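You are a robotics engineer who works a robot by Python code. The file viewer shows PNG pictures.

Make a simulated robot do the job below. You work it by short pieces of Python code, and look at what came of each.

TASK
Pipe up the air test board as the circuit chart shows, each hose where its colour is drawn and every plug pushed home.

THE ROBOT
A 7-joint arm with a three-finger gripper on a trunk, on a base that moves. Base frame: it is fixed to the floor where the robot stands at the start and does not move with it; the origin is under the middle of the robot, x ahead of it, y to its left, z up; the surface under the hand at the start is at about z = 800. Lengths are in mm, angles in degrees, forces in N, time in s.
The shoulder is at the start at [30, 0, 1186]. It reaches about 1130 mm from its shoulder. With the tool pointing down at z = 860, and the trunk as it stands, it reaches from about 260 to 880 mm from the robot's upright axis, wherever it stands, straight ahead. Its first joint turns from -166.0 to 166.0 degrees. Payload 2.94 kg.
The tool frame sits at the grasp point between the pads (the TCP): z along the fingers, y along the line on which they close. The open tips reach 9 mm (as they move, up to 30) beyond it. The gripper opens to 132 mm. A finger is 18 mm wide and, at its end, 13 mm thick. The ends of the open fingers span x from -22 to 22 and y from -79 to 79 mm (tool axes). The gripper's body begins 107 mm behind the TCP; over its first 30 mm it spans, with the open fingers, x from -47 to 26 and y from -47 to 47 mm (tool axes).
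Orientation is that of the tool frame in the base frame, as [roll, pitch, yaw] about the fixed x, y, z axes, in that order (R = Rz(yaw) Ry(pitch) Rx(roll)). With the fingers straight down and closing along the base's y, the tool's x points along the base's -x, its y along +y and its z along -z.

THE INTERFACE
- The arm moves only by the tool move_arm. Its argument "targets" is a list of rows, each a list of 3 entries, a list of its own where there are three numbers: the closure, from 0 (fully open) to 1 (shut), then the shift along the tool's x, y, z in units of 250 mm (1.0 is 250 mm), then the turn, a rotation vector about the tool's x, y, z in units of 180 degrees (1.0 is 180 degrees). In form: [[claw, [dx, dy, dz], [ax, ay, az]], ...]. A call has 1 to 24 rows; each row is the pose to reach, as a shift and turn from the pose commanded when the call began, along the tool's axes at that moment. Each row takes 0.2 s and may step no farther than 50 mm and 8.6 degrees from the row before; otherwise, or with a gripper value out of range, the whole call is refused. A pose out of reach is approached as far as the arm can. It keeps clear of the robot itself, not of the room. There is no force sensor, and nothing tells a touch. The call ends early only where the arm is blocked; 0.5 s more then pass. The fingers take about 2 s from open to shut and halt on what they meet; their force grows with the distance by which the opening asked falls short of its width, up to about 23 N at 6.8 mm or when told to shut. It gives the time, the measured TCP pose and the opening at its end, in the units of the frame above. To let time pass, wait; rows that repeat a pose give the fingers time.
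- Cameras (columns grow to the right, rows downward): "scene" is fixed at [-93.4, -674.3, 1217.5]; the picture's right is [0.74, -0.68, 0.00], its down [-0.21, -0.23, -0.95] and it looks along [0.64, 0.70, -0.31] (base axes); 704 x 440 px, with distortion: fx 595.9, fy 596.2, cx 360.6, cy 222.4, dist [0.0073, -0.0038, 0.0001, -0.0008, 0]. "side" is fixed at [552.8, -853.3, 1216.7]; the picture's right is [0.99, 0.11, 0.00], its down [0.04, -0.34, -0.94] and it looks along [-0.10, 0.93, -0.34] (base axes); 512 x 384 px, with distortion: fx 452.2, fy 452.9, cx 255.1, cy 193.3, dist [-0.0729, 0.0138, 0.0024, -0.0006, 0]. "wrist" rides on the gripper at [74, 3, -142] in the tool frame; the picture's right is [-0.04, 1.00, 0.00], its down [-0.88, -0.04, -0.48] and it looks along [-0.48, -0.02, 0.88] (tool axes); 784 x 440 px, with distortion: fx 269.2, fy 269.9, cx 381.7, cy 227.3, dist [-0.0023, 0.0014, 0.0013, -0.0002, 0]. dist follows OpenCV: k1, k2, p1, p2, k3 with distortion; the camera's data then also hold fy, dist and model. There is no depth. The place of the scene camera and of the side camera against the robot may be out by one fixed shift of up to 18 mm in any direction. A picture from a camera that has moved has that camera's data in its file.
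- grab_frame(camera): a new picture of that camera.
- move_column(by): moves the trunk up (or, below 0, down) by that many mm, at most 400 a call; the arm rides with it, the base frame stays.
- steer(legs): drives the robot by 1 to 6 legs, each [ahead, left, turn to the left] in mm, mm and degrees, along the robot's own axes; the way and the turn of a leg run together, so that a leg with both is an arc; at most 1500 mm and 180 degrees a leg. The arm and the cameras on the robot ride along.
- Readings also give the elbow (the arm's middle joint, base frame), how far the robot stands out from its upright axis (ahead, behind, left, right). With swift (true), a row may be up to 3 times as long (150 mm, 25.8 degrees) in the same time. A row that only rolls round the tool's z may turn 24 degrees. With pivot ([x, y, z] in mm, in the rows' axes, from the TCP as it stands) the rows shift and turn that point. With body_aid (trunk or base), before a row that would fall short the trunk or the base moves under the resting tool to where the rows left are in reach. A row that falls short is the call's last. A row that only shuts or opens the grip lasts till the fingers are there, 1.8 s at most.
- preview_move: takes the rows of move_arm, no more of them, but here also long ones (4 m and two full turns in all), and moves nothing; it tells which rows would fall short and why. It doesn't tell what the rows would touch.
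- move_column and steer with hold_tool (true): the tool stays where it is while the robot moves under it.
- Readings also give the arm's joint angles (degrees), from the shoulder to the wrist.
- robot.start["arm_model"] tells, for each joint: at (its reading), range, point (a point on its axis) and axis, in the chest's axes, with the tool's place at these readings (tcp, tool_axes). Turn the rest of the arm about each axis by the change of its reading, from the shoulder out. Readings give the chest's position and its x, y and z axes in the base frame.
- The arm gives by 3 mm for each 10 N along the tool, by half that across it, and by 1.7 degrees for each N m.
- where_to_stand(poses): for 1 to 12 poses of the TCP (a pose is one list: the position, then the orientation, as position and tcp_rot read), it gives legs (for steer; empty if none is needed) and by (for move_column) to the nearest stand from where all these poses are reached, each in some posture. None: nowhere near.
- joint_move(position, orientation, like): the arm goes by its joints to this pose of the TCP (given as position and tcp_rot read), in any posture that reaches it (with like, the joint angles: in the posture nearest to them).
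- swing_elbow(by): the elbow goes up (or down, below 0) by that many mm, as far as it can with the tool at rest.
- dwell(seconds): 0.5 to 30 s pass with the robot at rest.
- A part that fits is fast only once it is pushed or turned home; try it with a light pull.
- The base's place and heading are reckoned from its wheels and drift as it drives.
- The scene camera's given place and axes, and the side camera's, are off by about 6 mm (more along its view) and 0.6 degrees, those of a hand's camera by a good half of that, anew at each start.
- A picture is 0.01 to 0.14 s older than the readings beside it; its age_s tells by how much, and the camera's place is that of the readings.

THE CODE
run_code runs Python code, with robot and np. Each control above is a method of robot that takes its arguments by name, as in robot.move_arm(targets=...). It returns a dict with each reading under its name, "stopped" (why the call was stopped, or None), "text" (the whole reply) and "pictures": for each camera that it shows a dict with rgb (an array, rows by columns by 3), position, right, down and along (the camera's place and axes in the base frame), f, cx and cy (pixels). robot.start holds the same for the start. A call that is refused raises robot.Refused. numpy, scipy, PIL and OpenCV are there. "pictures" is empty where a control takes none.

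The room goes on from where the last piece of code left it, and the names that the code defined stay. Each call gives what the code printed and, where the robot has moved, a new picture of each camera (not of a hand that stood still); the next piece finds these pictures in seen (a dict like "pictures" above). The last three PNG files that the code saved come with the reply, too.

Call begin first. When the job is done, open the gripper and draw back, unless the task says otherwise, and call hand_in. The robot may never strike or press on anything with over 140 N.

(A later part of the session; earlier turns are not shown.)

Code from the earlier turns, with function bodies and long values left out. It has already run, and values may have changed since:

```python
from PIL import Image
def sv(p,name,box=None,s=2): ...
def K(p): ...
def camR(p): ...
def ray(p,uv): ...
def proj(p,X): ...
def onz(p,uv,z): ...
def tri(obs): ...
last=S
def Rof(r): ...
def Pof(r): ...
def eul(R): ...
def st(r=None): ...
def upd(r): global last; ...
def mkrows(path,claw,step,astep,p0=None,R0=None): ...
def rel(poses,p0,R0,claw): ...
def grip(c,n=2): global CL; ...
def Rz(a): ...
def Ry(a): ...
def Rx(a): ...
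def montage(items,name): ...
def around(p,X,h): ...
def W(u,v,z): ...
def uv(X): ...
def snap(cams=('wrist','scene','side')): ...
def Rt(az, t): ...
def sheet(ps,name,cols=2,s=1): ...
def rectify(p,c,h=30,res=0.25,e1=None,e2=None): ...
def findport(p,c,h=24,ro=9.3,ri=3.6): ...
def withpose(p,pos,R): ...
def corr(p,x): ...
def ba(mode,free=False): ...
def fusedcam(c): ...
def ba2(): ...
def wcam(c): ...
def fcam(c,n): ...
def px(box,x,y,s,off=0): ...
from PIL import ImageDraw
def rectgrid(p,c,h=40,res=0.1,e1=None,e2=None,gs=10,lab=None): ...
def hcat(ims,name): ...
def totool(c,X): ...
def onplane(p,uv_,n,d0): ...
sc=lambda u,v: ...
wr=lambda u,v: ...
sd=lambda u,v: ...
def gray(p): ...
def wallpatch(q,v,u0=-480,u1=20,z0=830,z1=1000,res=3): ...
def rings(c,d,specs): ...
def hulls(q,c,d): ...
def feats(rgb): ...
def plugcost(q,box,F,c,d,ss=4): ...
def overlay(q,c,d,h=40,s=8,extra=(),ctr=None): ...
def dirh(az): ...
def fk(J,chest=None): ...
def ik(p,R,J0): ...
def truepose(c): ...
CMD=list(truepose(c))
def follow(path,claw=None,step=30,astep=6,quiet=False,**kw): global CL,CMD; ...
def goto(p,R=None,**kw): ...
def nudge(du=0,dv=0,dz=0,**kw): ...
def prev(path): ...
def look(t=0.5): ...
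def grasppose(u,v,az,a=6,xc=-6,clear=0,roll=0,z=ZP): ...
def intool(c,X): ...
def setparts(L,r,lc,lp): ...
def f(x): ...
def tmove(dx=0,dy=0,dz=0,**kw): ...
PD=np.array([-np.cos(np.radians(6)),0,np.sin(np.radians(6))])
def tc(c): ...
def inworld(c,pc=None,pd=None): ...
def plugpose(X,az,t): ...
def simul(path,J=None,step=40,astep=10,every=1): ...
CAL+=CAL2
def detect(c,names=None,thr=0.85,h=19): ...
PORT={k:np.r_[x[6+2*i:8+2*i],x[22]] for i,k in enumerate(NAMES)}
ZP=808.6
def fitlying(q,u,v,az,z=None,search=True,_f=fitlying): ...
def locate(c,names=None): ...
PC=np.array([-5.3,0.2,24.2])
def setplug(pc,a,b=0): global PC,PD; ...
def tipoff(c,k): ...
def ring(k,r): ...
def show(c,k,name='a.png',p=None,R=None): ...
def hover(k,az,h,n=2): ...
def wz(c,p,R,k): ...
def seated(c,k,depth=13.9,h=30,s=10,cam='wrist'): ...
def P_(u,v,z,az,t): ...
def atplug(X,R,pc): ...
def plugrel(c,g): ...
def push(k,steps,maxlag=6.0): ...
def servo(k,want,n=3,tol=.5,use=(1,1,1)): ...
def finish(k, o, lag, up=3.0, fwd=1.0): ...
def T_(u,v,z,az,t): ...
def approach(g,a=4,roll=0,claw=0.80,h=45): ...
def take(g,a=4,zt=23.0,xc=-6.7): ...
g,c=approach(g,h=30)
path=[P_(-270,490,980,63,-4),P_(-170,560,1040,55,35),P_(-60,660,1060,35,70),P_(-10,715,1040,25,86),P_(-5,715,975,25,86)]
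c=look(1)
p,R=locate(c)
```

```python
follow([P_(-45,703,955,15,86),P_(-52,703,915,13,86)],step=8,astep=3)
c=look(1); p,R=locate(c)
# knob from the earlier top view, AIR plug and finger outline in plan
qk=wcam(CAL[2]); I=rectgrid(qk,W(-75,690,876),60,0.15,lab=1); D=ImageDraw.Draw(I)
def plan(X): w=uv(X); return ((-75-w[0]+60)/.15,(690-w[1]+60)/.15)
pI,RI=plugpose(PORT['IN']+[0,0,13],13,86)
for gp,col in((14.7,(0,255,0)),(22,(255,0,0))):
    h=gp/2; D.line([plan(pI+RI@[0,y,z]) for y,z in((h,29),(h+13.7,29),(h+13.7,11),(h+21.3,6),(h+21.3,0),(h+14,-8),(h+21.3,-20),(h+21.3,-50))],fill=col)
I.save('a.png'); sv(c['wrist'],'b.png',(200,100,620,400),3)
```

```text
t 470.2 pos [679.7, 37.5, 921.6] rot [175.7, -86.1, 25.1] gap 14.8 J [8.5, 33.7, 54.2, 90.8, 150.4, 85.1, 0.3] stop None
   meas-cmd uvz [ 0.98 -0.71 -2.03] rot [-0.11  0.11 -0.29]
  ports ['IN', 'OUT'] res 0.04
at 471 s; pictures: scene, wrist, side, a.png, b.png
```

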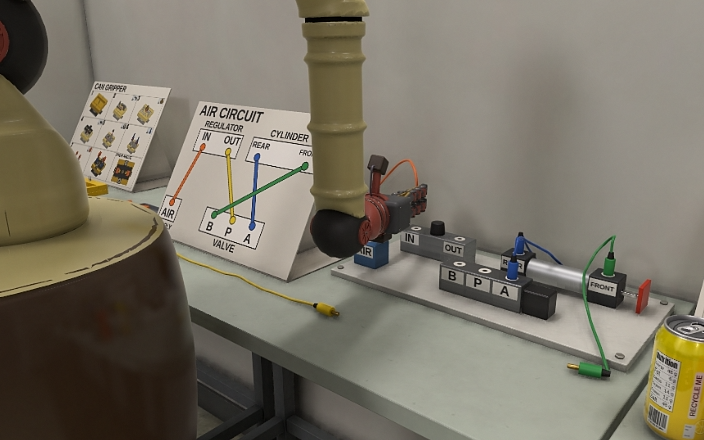

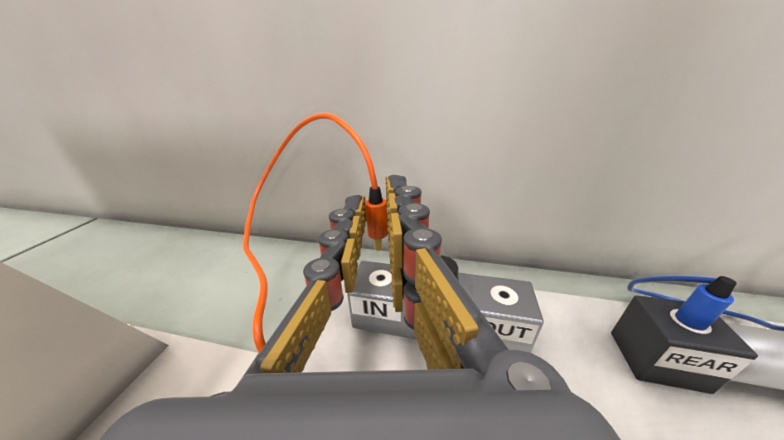

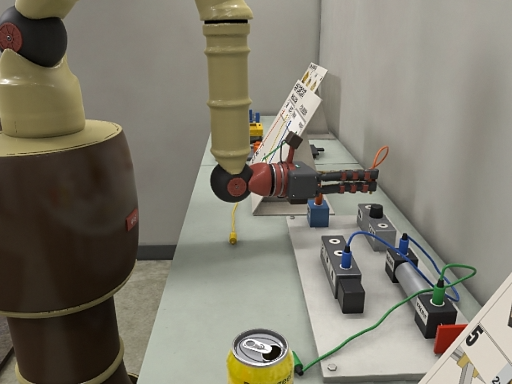

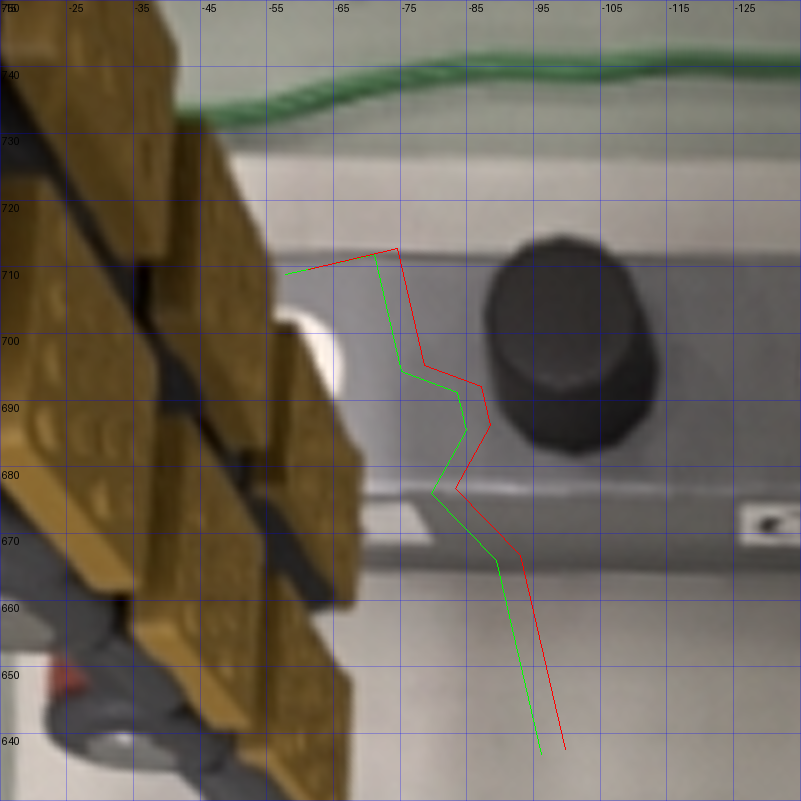

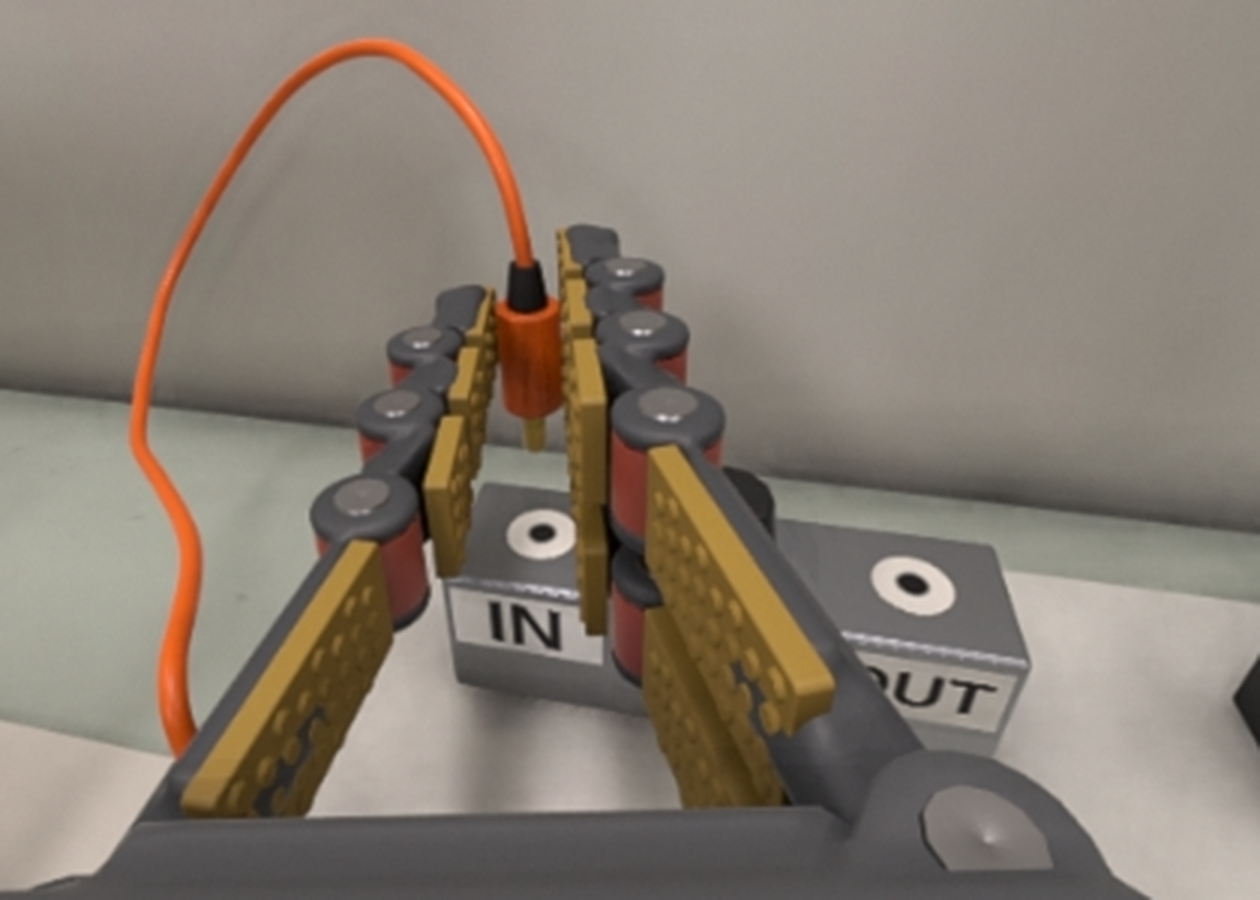

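```python
c,p,R=hover('IN',12.5,4,3); show(c,'IN',p=p,R=R)
```

```text
t 472.3 pos [679.9, 37.0, 898.3] rot [175.6, -86.0, 25.1] gap 14.8 J [8.2, 37.0, 54.7, 88.1, 151.2, 86.1, -0.3] stop None
   meas-cmd uvz [ 0.12 -0.34 -0.44] rot [ 0.29  0.01 -0.33]
  ports ['OUT'] res 0.0
  tip-port uvz [ 0.61 -1.13  5.87] tilt u,v [-0.26  0.04]
  ports ['OUT'] res 0.01
  tip-port uvz [-0.7   0.05  3.74] tilt u,v [-0.3   0.01]
  ports ['OUT'] res 0.01
  tip-port uvz [0.13 0.25 3.86] tilt u,v [-0.29 -0.05]
at 475 s; pictures: scene, wrist, side, a.png
```

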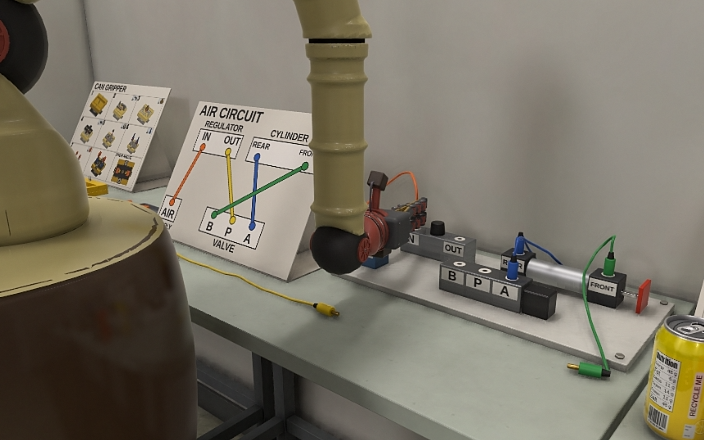

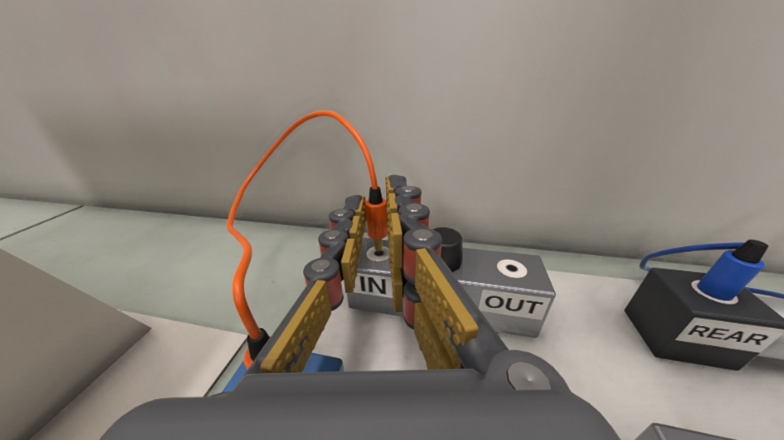

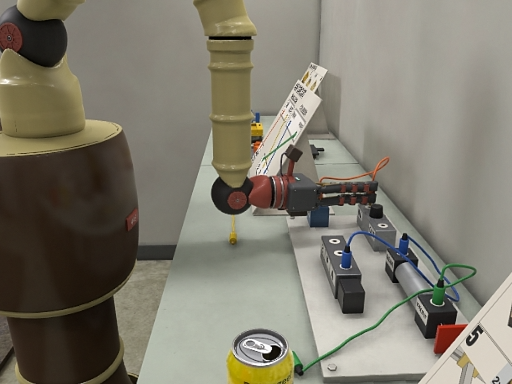

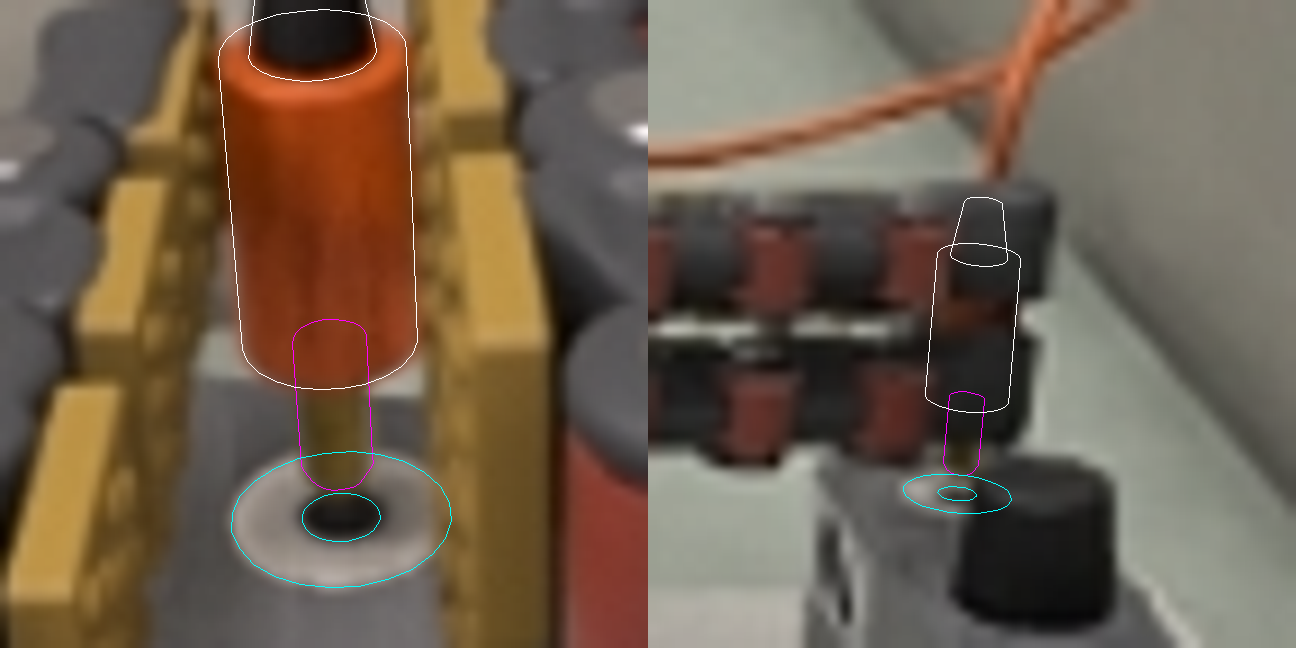

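```python
c,o,lag=push('IN',[-4,-3,-4,-4,-3,-2.5,-2,-2],maxlag=4.2)
```

```text
ports ['OUT'] res 0.01
  tip-port uvz [ 0.4   0.35 -0.83] tilt u,v [-0.34 -0.04]
   lag [ 0.44 -0.68 -2.18] 14.8
  ports ['OUT'] res 0.01
  tip-port uvz [-0.08 -0.41 -3.12] tilt u,v [-0.38  0.06]
   lag [ 0.05 -1.52 -1.51] 14.8
  ports ['OUT'] res 0.01
  tip-port uvz [ 0.15 -1.51 -6.2 ] tilt u,v [-0.32  0.25]
   lag [ 0.18 -2.73 -0.67] 14.8
  ports ['OUT'] res 0.01
  tip-port uvz [-0.25 -0.16 -8.58] tilt u,v [-0.17  0.45]
   lag [-0.32 -1.49  0.85] 14.8
  ports ['OUT'] res 0.01
  tip-port uvz [ -0.42   0.36 -10.16] tilt u,v [-0.14  0.59]
   lag [-0.53 -1.05  2.22] 14.8
  ports ['OUT'] res 0.01
  tip-port uvz [ -0.36   0.09 -12.53] tilt u,v [-0.2   0.58]
   lag [-0.45 -1.32  2.36] 14.8
  ports ['OUT'] res 0.0
  tip-port uvz [ -0.23  -0.34 -12.31] tilt u,v [-0.25  0.82]
   lag [-0.31 -1.9   4.47] 14.8
at 484 s; pictures: scene, wrist, side, a.png
```

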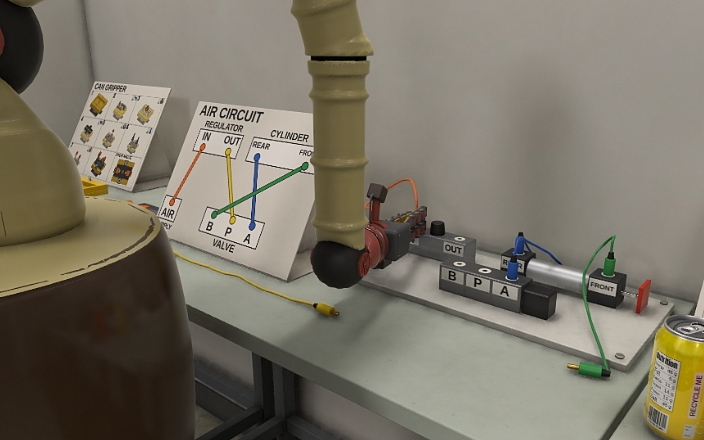

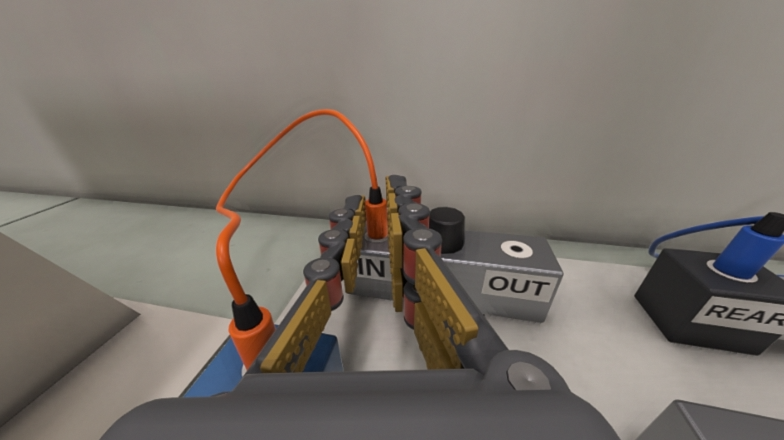

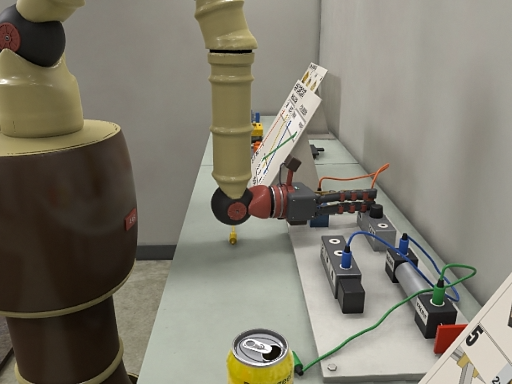

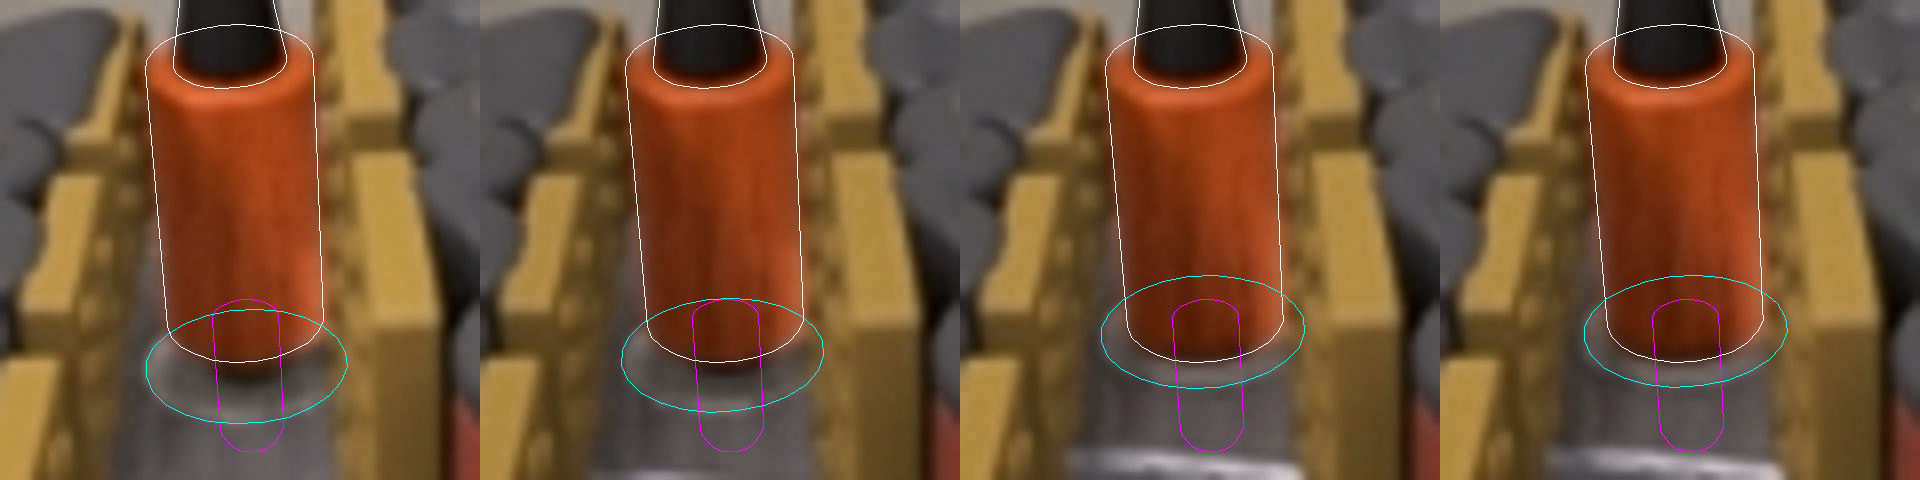

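```python
def finish(k,o,lag,up=3.0,fwd=1.0,op=0.82,op2=0.79):
    nudge(dz=lag[2]-0.5,step=2,quiet=True); grip(op,3)
    f=uv(CMD[1][:,2]); f=f[:2]/np.linalg.norm(f[:2])*fwd
    c,o2,p=servo(k,[f[0],f[1],o[2]+up],n=3,tol=.7)
    grip(1.0,5); c=look(); o3,p,R=tipoff(c,k); lag=uv(p-CMD[0]); ims=[seated(c,k,s=8)]
    for i in range(6):
        nudge(dz=-np.clip(6.0-lag[2],1,5),step=1.5,quiet=True); c=look(); o4,p,R=tipoff(c,k); lag=uv(p-CMD[0]); print('   lag',lag,c['gap'])
        if lag[2]>5.0 or o4[2]<o[2]-0.3: break
    ims.append(seated(c,k,s=8)); print('  moved by',o4[2]-o3[2])
    nudge(dz=lag[2]+2.5,step=1.5,quiet=True); c=look(); o5,p,R=tipoff(c,k); lag=uv(p-CMD[0]); print('   pull lag',lag,'rose',o5[2]-o4[2]); ims.append(seated(c,k,s=8))
    nudge(dz=-2.3,step=1.5,quiet=True); grip(op2,3); c=look(); locate(c); ims.append(seated(c,k,s=8)); hcat(ims,'a.png')
finish('IN',o,lag,up=3.5,fwd=0.0,op=0.848,op2=0.848)
```

```text
t 485.5 pos [680.5, 37.4, 879.1] rot [177.1, -86.5, 23.4] gap 19.8 J [8.2, 40.3, 54.9, 85.3, 151.2, 87.2, -0.5] stop None
  ports ['OUT'] res 0.01
  tip-port uvz [ -0.14  -0.13 -12.02] tilt u,v [-0.06  0.48]
  ports ['OUT'] res 0.01
  tip-port uvz [ -0.26   0.67 -12.58] tilt u,v [0.05 0.07]
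  ports ['OUT'] res 0.01
  tip-port uvz [ 0.46 -0.82 -7.77] tilt u,v [0.02 0.05]
  ports ['OUT'] res 0.0
  tip-port uvz [ 0.47  0.13 -9.25] tilt u,v [0.04 0.12]
t 491.0 pos [680.9, 36.1, 883.0] rot [179.4, -86.0, 21.3] gap 14.8 J [8.2, 39.3, 54.9, 86.1, 151.2, 86.6, -0.3] stop None
  ports ['OUT'] res 0.01
  tip-port uvz [ 0.06  0.22 -8.82] tilt u,v [-0.03  0.03]
  ports ['OUT'] res 0.01
  tip-port uvz [ -0.22   1.04 -10.05] tilt u,v [0.07 0.55]
   lag [-0.38 -0.64  1.91] 14.8
  ports ['OUT'] res 0.01
  tip-port uvz [ -0.27   1.65 -10.72] tilt u,v [0.1 1.2]
   lag [-0.47 -0.42  5.05] 14.8
  moved by -1.8917087438047702
  ports ['OUT'] res 0.01
  tip-port uvz [ -0.05   0.88 -10.22] tilt u,v [-0.05  0.31]
   pull lag [-0.12 -0.65 -1.6 ] rose 0.5003862553674026
t 497.9 pos [680.6, 38.0, 879.1] rot [178.4, -86.0, 22.2] gap 19.7 J [8.2, 39.9, 54.9, 85.7, 151.3, 86.8, -0.4] stop None
  ports ['OUT'] res 0.01
at 498 s; pictures: scene, wrist, side, a.png
```

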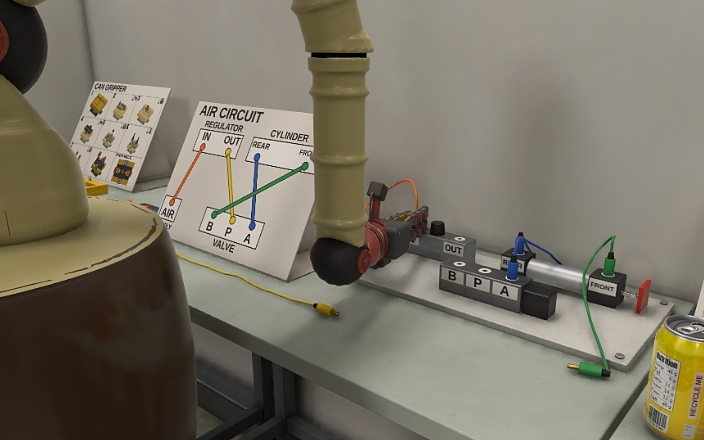

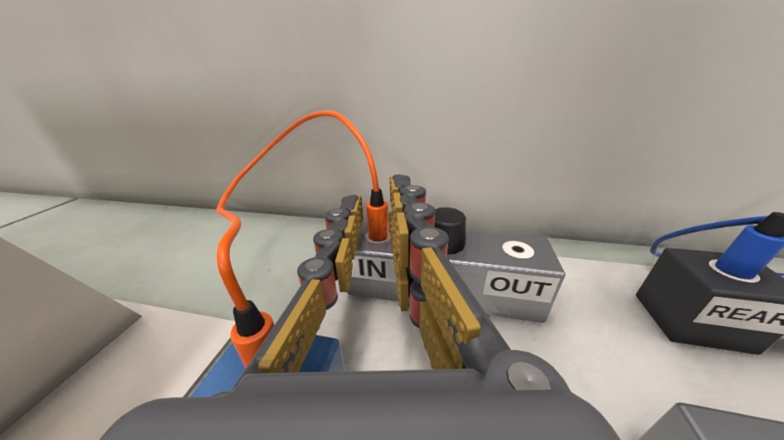

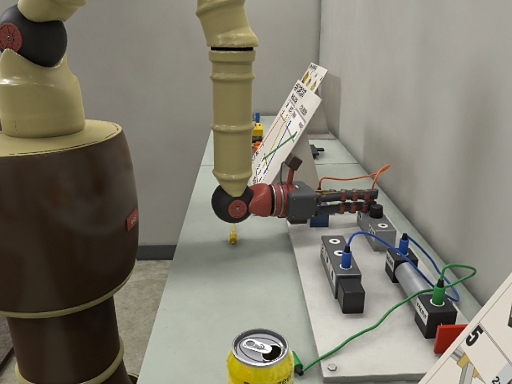

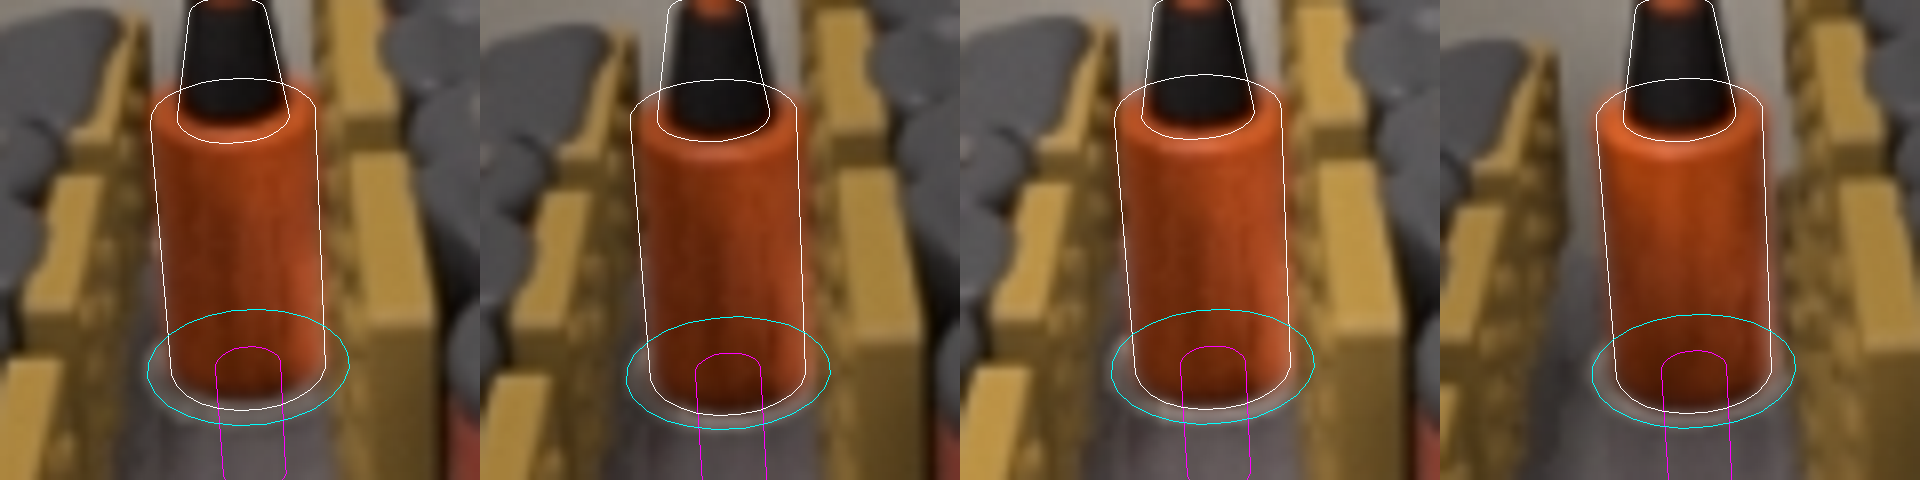

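```python
goto(CMD[0]-CMD[1][:,2]*16+[0,0,3],step=4,quiet=True); nudge(dz=30,step=8,quiet=True); nudge(du=-15,dv=-20,dz=50,step=15,quiet=True)
follow([T_(-100,620,1030,15,82),T_(-110,520,1030,50,45),T_(-100,440,1000,85,5),T_(-85,417,940,90,-4)],claw=0.8,step=35,astep=7)
g,c=approach([-87,416,90])
```

```text
t 508.0 pos [422.8, -26.8, 937.0] rot [-179.9, 4.2, 97.6] gap 26.8 J [1.0, 10.0, 25.9, 123.8, -12.1, 20.0, 92.6] stop None
   meas-cmd uvz [ 0.34 -1.9  -3.  ] rot [ 0.12 -0.2   0.3 ]
seen [-85.18 416.67  89.83]
  ports ['B', 'P'] res 0.22
  plug [-84.94 416.94  89.55] in tool [-3.94  0.38 33.09] lag [ 0.18 -0.41 -2.62]
at 512 s; pictures: scene, wrist, side, a.png
```

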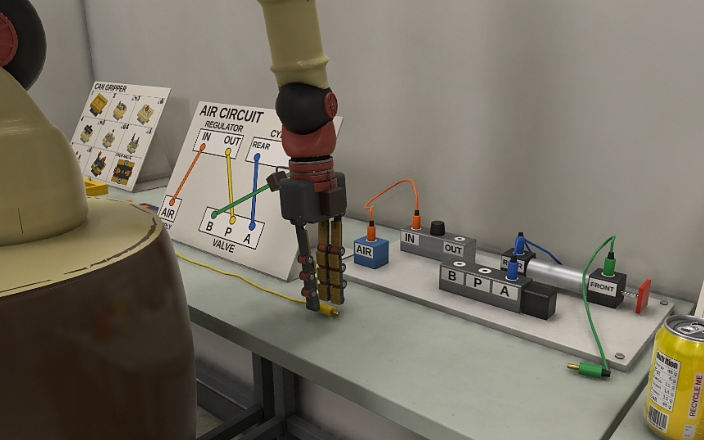

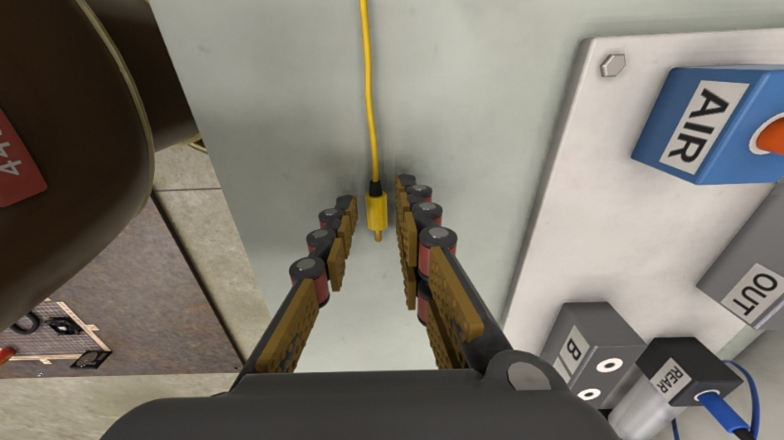

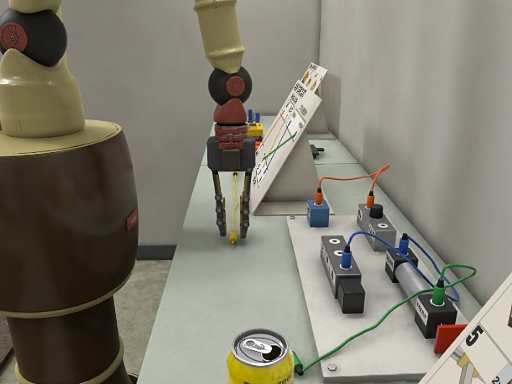

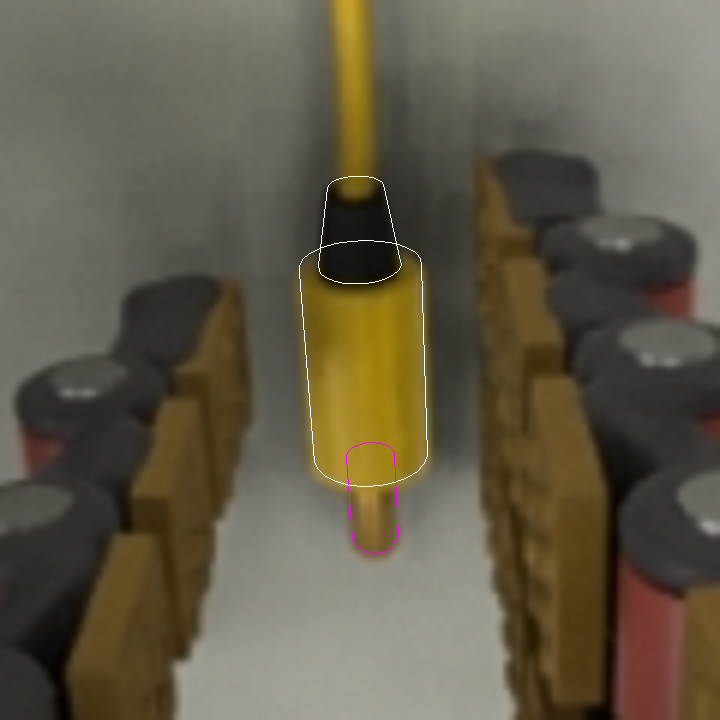

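```python
c=take(g,xc=-7.0); Image.open('a.png').save('b.png')
path=[(CMD[0]+W(-130,-15,90),CMD[1]),P_(-350,390,1080,88,5),P_(-380,385,1180,55,40),P_(-365,375,1235,30,55),P_(-350,370,1265,20,60)]
if abs(last['finger_gap']-14.7)<0.6:
    prev(path); follow(path,step=10,astep=2.5); c=look(20)
```

```text
ports ['B', 'P'] res 0.19
  e [3.14 0.23 7.1 ]
  ports ['B'] res 0.0
  e [ 0.99 -0.22  3.08]
  ports ['B'] res 0.01
  plug [-84.35 415.92  89.67] in tool [-7.41 -0.09 23.55] lag [ 0.08 -1.01 -1.94]
t 516.9 pos [424.1, -16.6, 831.5] rot [-180.0, 4.1, 97.8] gap 14.9 J [-0.1, 18.1, 39.1, 113.6, -25.6, 9.4, 107.6] stop None
  ports ['B'] res 0.01
in tool [-7.36  0.61 23.24]
t 518.9 pos [422.9, -16.2, 881.7] rot [-179.9, 4.1, 97.8] gap 14.9 J [-0.3, 15.1, 32.8, 119.0, -18.2, 13.1, 100.3] stop None
   meas-cmd uvz [ 1.18 -0.38 -1.8 ] rot [ 0.1  -0.1  -0.06]
every row is in reach
t 536.4 pos [396.1, -302.2, 1283.3] rot [179.5, -59.9, 28.2] gap 14.9 J [68.7, 0.6, 11.4, 116.2, 62.1, 76.5, 53.1] stop None
   meas-cmd uvz [ 1.52 -3.15 -0.93] rot [-0.24 -0.1  -0.15]
at 556 s; pictures: scene, wrist, side, a.png, b.png
```

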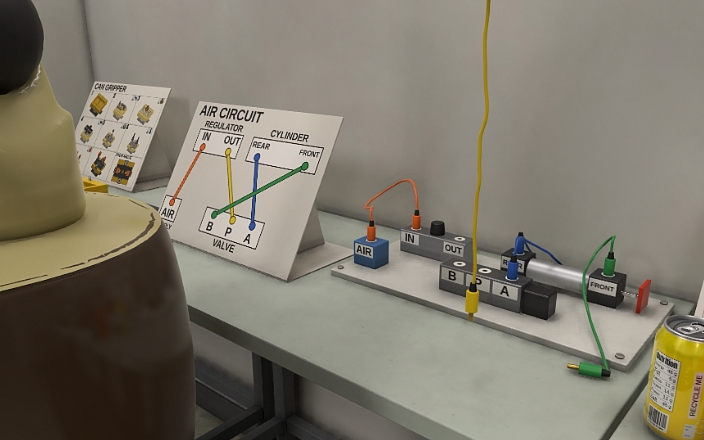

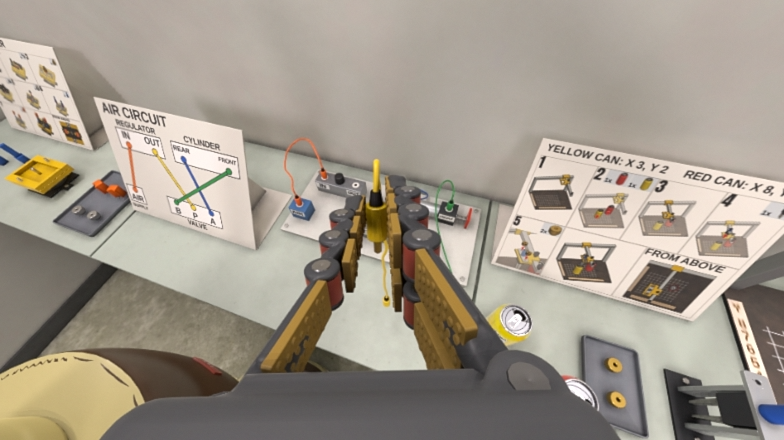

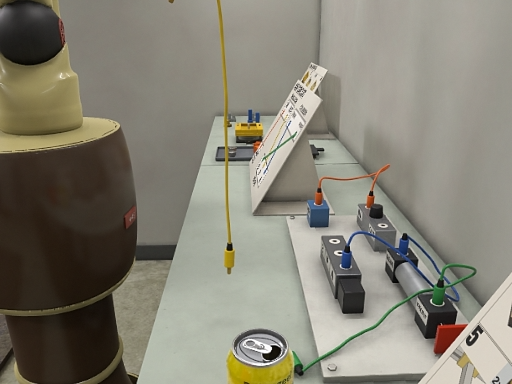

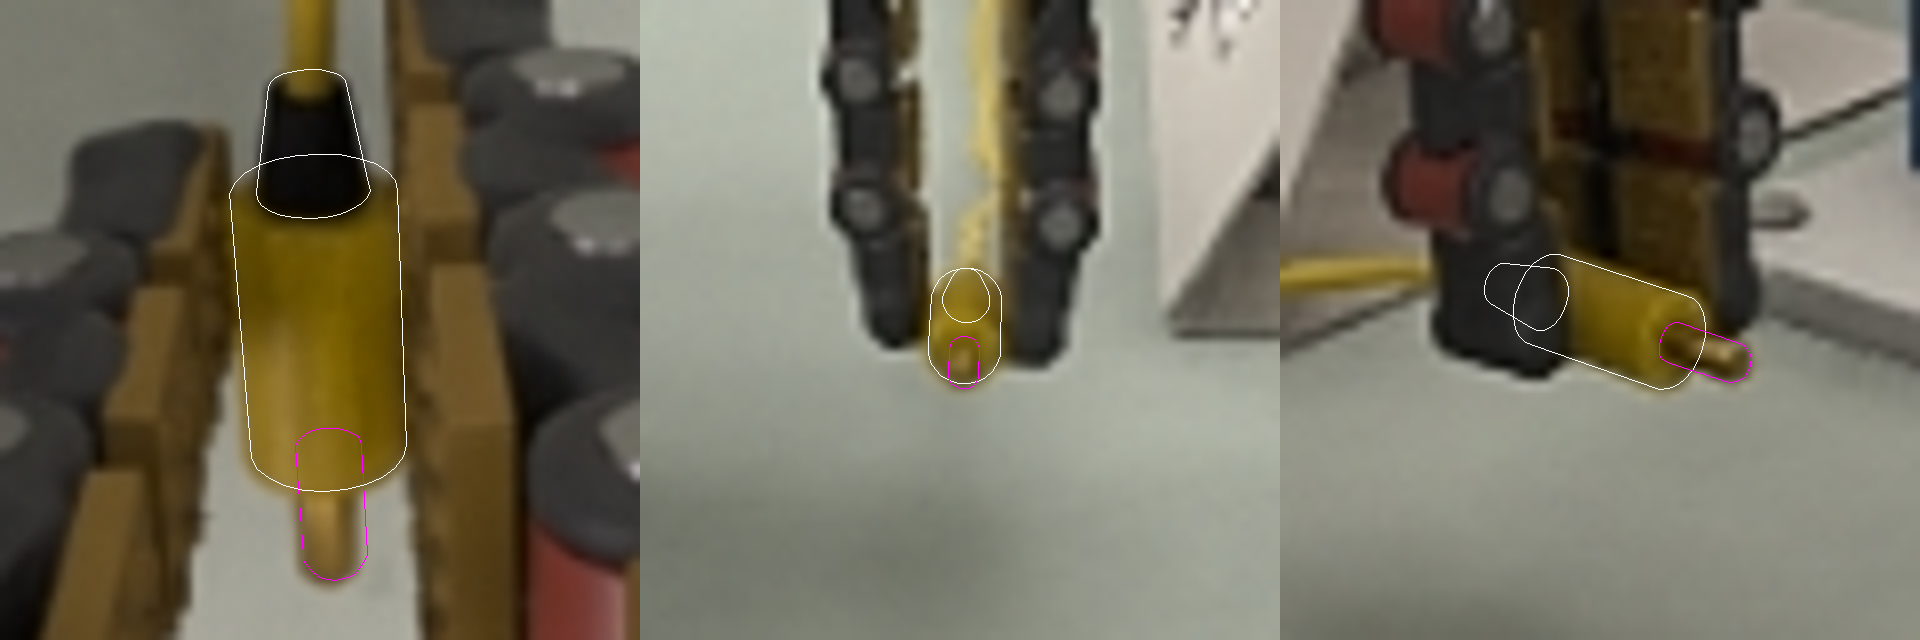

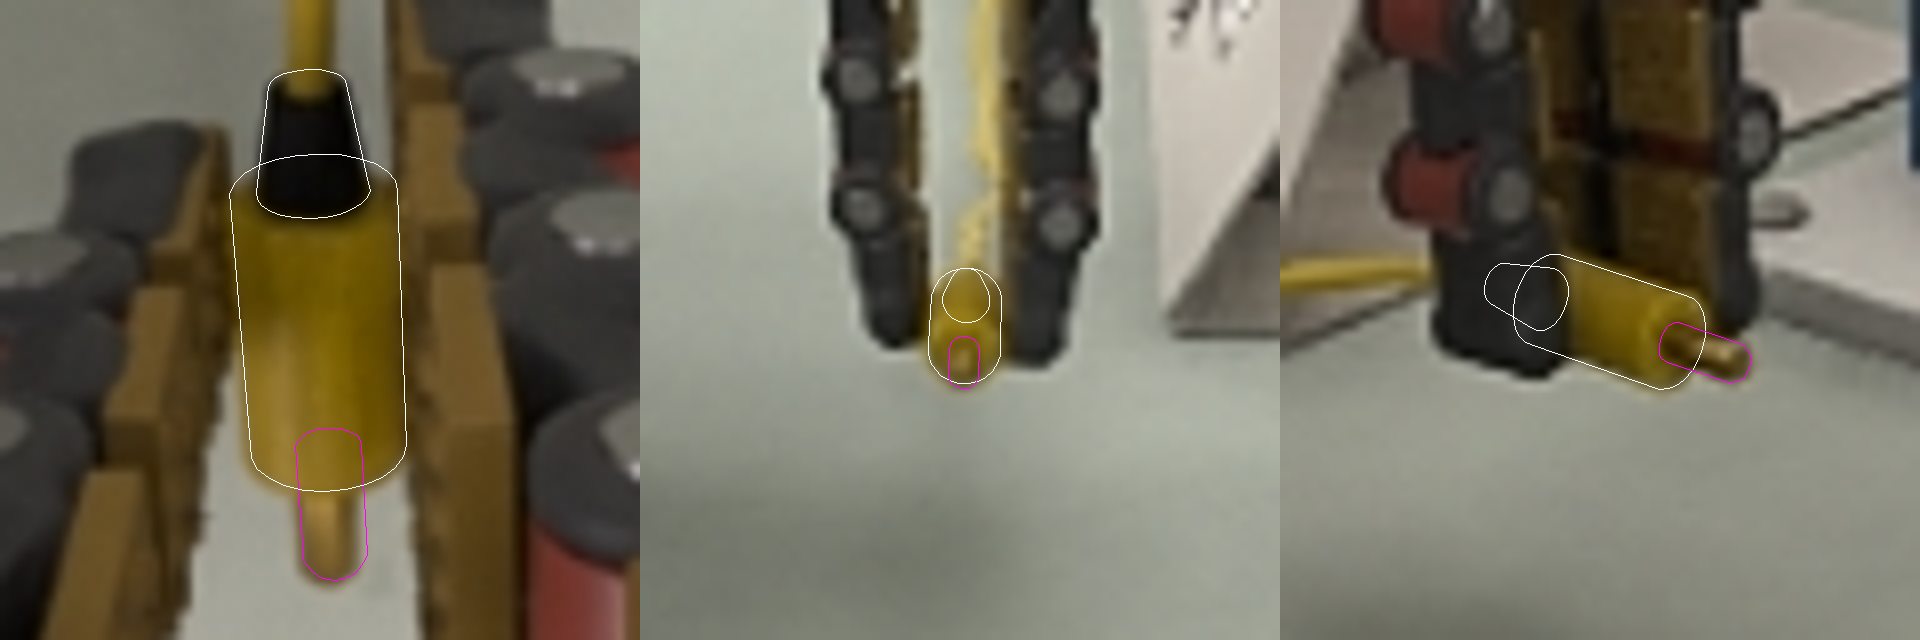

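```python
setplug([-8.6,0.3,24.2],4,-0.8)
X,e=tri([(fcam(c,'scene'),(471,321)),(fcam(c,'side'),(229,274))]); print(uv(X),e)
path=[P_(-315,370,1225,20,60),P_(-312,372,1203,20,60),P_(-292,408,1188,20,61),P_(-262,465,1158,18,65),P_(-222,545,1105,15,72),P_(-185,620,1030,12,80),P_(-158,680,960,10,86),P_(-146,702,925,10,86)]
simul(path+[P_(-146,702,868,10,86)],every=4); prev(path+[P_(-146,702,868,10,86)])
follow(path,step=9,astep=3)
c=look(1); p,R=locate(c)
hcat([overlay(tc(c),PC,PD,h=36),overlay(fcam(c,'scene'),p+R@PC,R@PD,h=24,s=12),overlay(fcam(c,'side'),p+R@PC,R@PD,h=24,s=12)],'a.png')
```

```text
[-333.33  415.33  867.24] [[0.1, 0.3], [0.1, -0.3]]
[ 67.   0.  13. 119.  64.  74.  51.] 0.0 tcp [-338.  354. 1264.] wrist [-417.  136. 1398.] elbow [ -93.   50. 1642.]
[ 61.   0.  18. 123.  72.  67.  43.] 0.0 tcp [-298.  392. 1207.] wrist [-378.  172. 1337.] elbow [-107.   66. 1633.]
[ 45.   6.  28. 123. 101.  63.  24.] 0.0 tcp [-240.  499. 1139.] wrist [-310.  258. 1232.] elbow [-150.  136. 1595.]
[ 30.  21.  39. 112. 129.  75.   6.] 0.0 tcp [-189.  598. 1043.] wrist [-244.  340. 1089.] elbow [-185.  262. 1492.]
[ 20.  38.  43.  97. 142.  84.   2.] 0.0 tcp [-156.  668.  953.] wrist [-202.  404.  971.] elbow [-174.  350. 1382.]
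every row is in reach
t 570.6 pos [691.0, -53.6, 933.2] rot [176.4, -85.9, 21.6] gap 14.9 J [18.6, 38.7, 44.7, 94.4, 143.4, 84.4, 0.9] stop None
   meas-cmd uvz [ 1.73 -1.69 -2.07] rot [ 0.09 -0.09 -0.26]
  ports ['OUT'] res 0.01
at 572 s; pictures: scene, wrist, side, a.png
```

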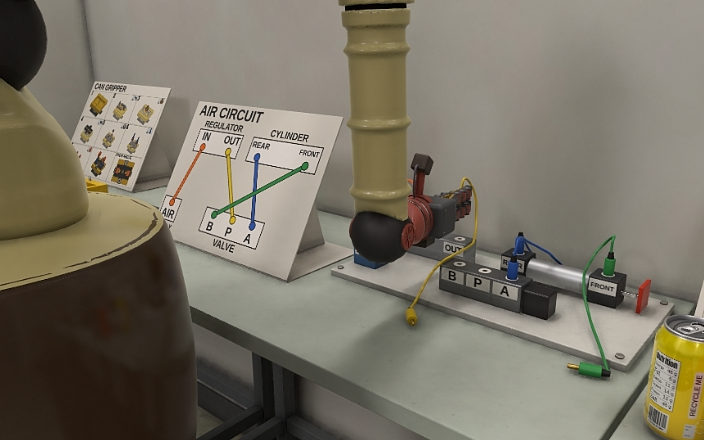

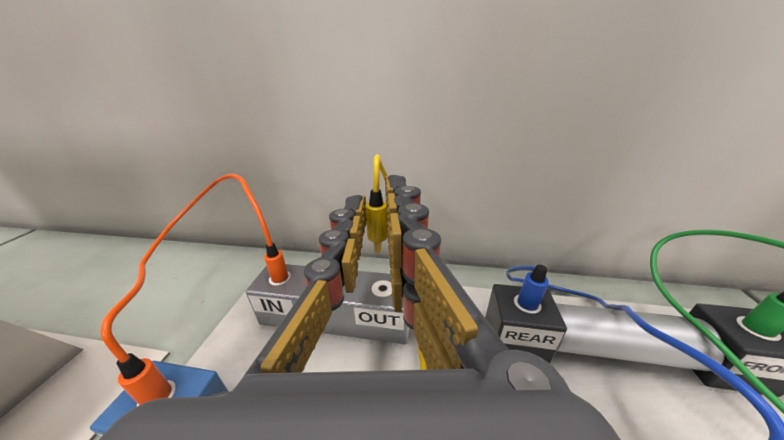

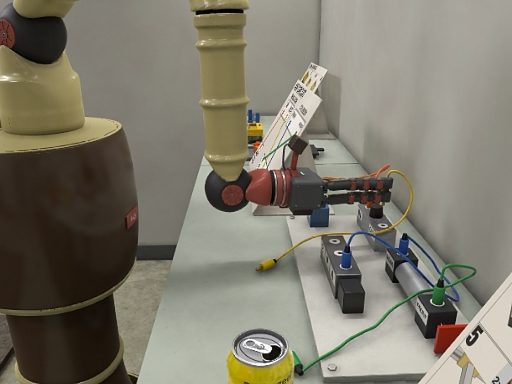

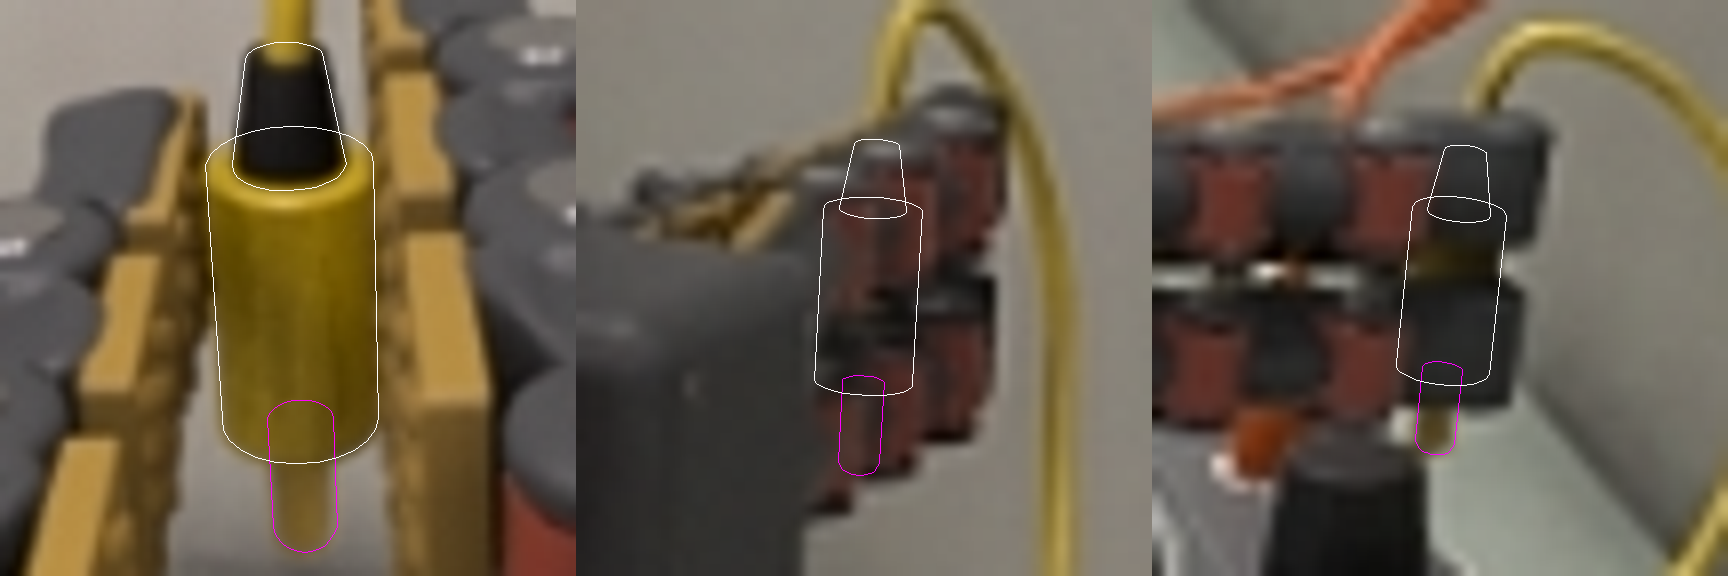

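```python
c,p,R=hover('OUT',10,4,3); show(c,'OUT',p=p,R=R)
montage([(c['scene'],(400,180,560,340),4),(c['side'],(300,160,460,320),4)],'b.png')
```

```text
t 572.9 pos [692.4, -53.2, 899.2] rot [176.4, -85.9, 21.5] gap 14.9 J [18.5, 43.5, 45.3, 90.4, 143.6, 85.6, 0.1] stop None
   meas-cmd uvz [ 1.87 -0.64 -1.18] rot [-0.01 -0.09 -0.26]
no ports
  tip-port uvz [ 2.66 -1.43  5.21] tilt u,v [ 0.56 -0.16]
no ports
  tip-port uvz [-0.33 -0.62  4.35] tilt u,v [ 0.53 -0.23]
no ports
  tip-port uvz [-0.38 -0.63  4.3 ] tilt u,v [ 0.53 -0.23]
no ports
  tip-port uvz [-0.88  0.55  3.31] tilt u,v [ 0.53 -0.24]
at 576 s; pictures: scene, wrist, side, a.png, b.png
```

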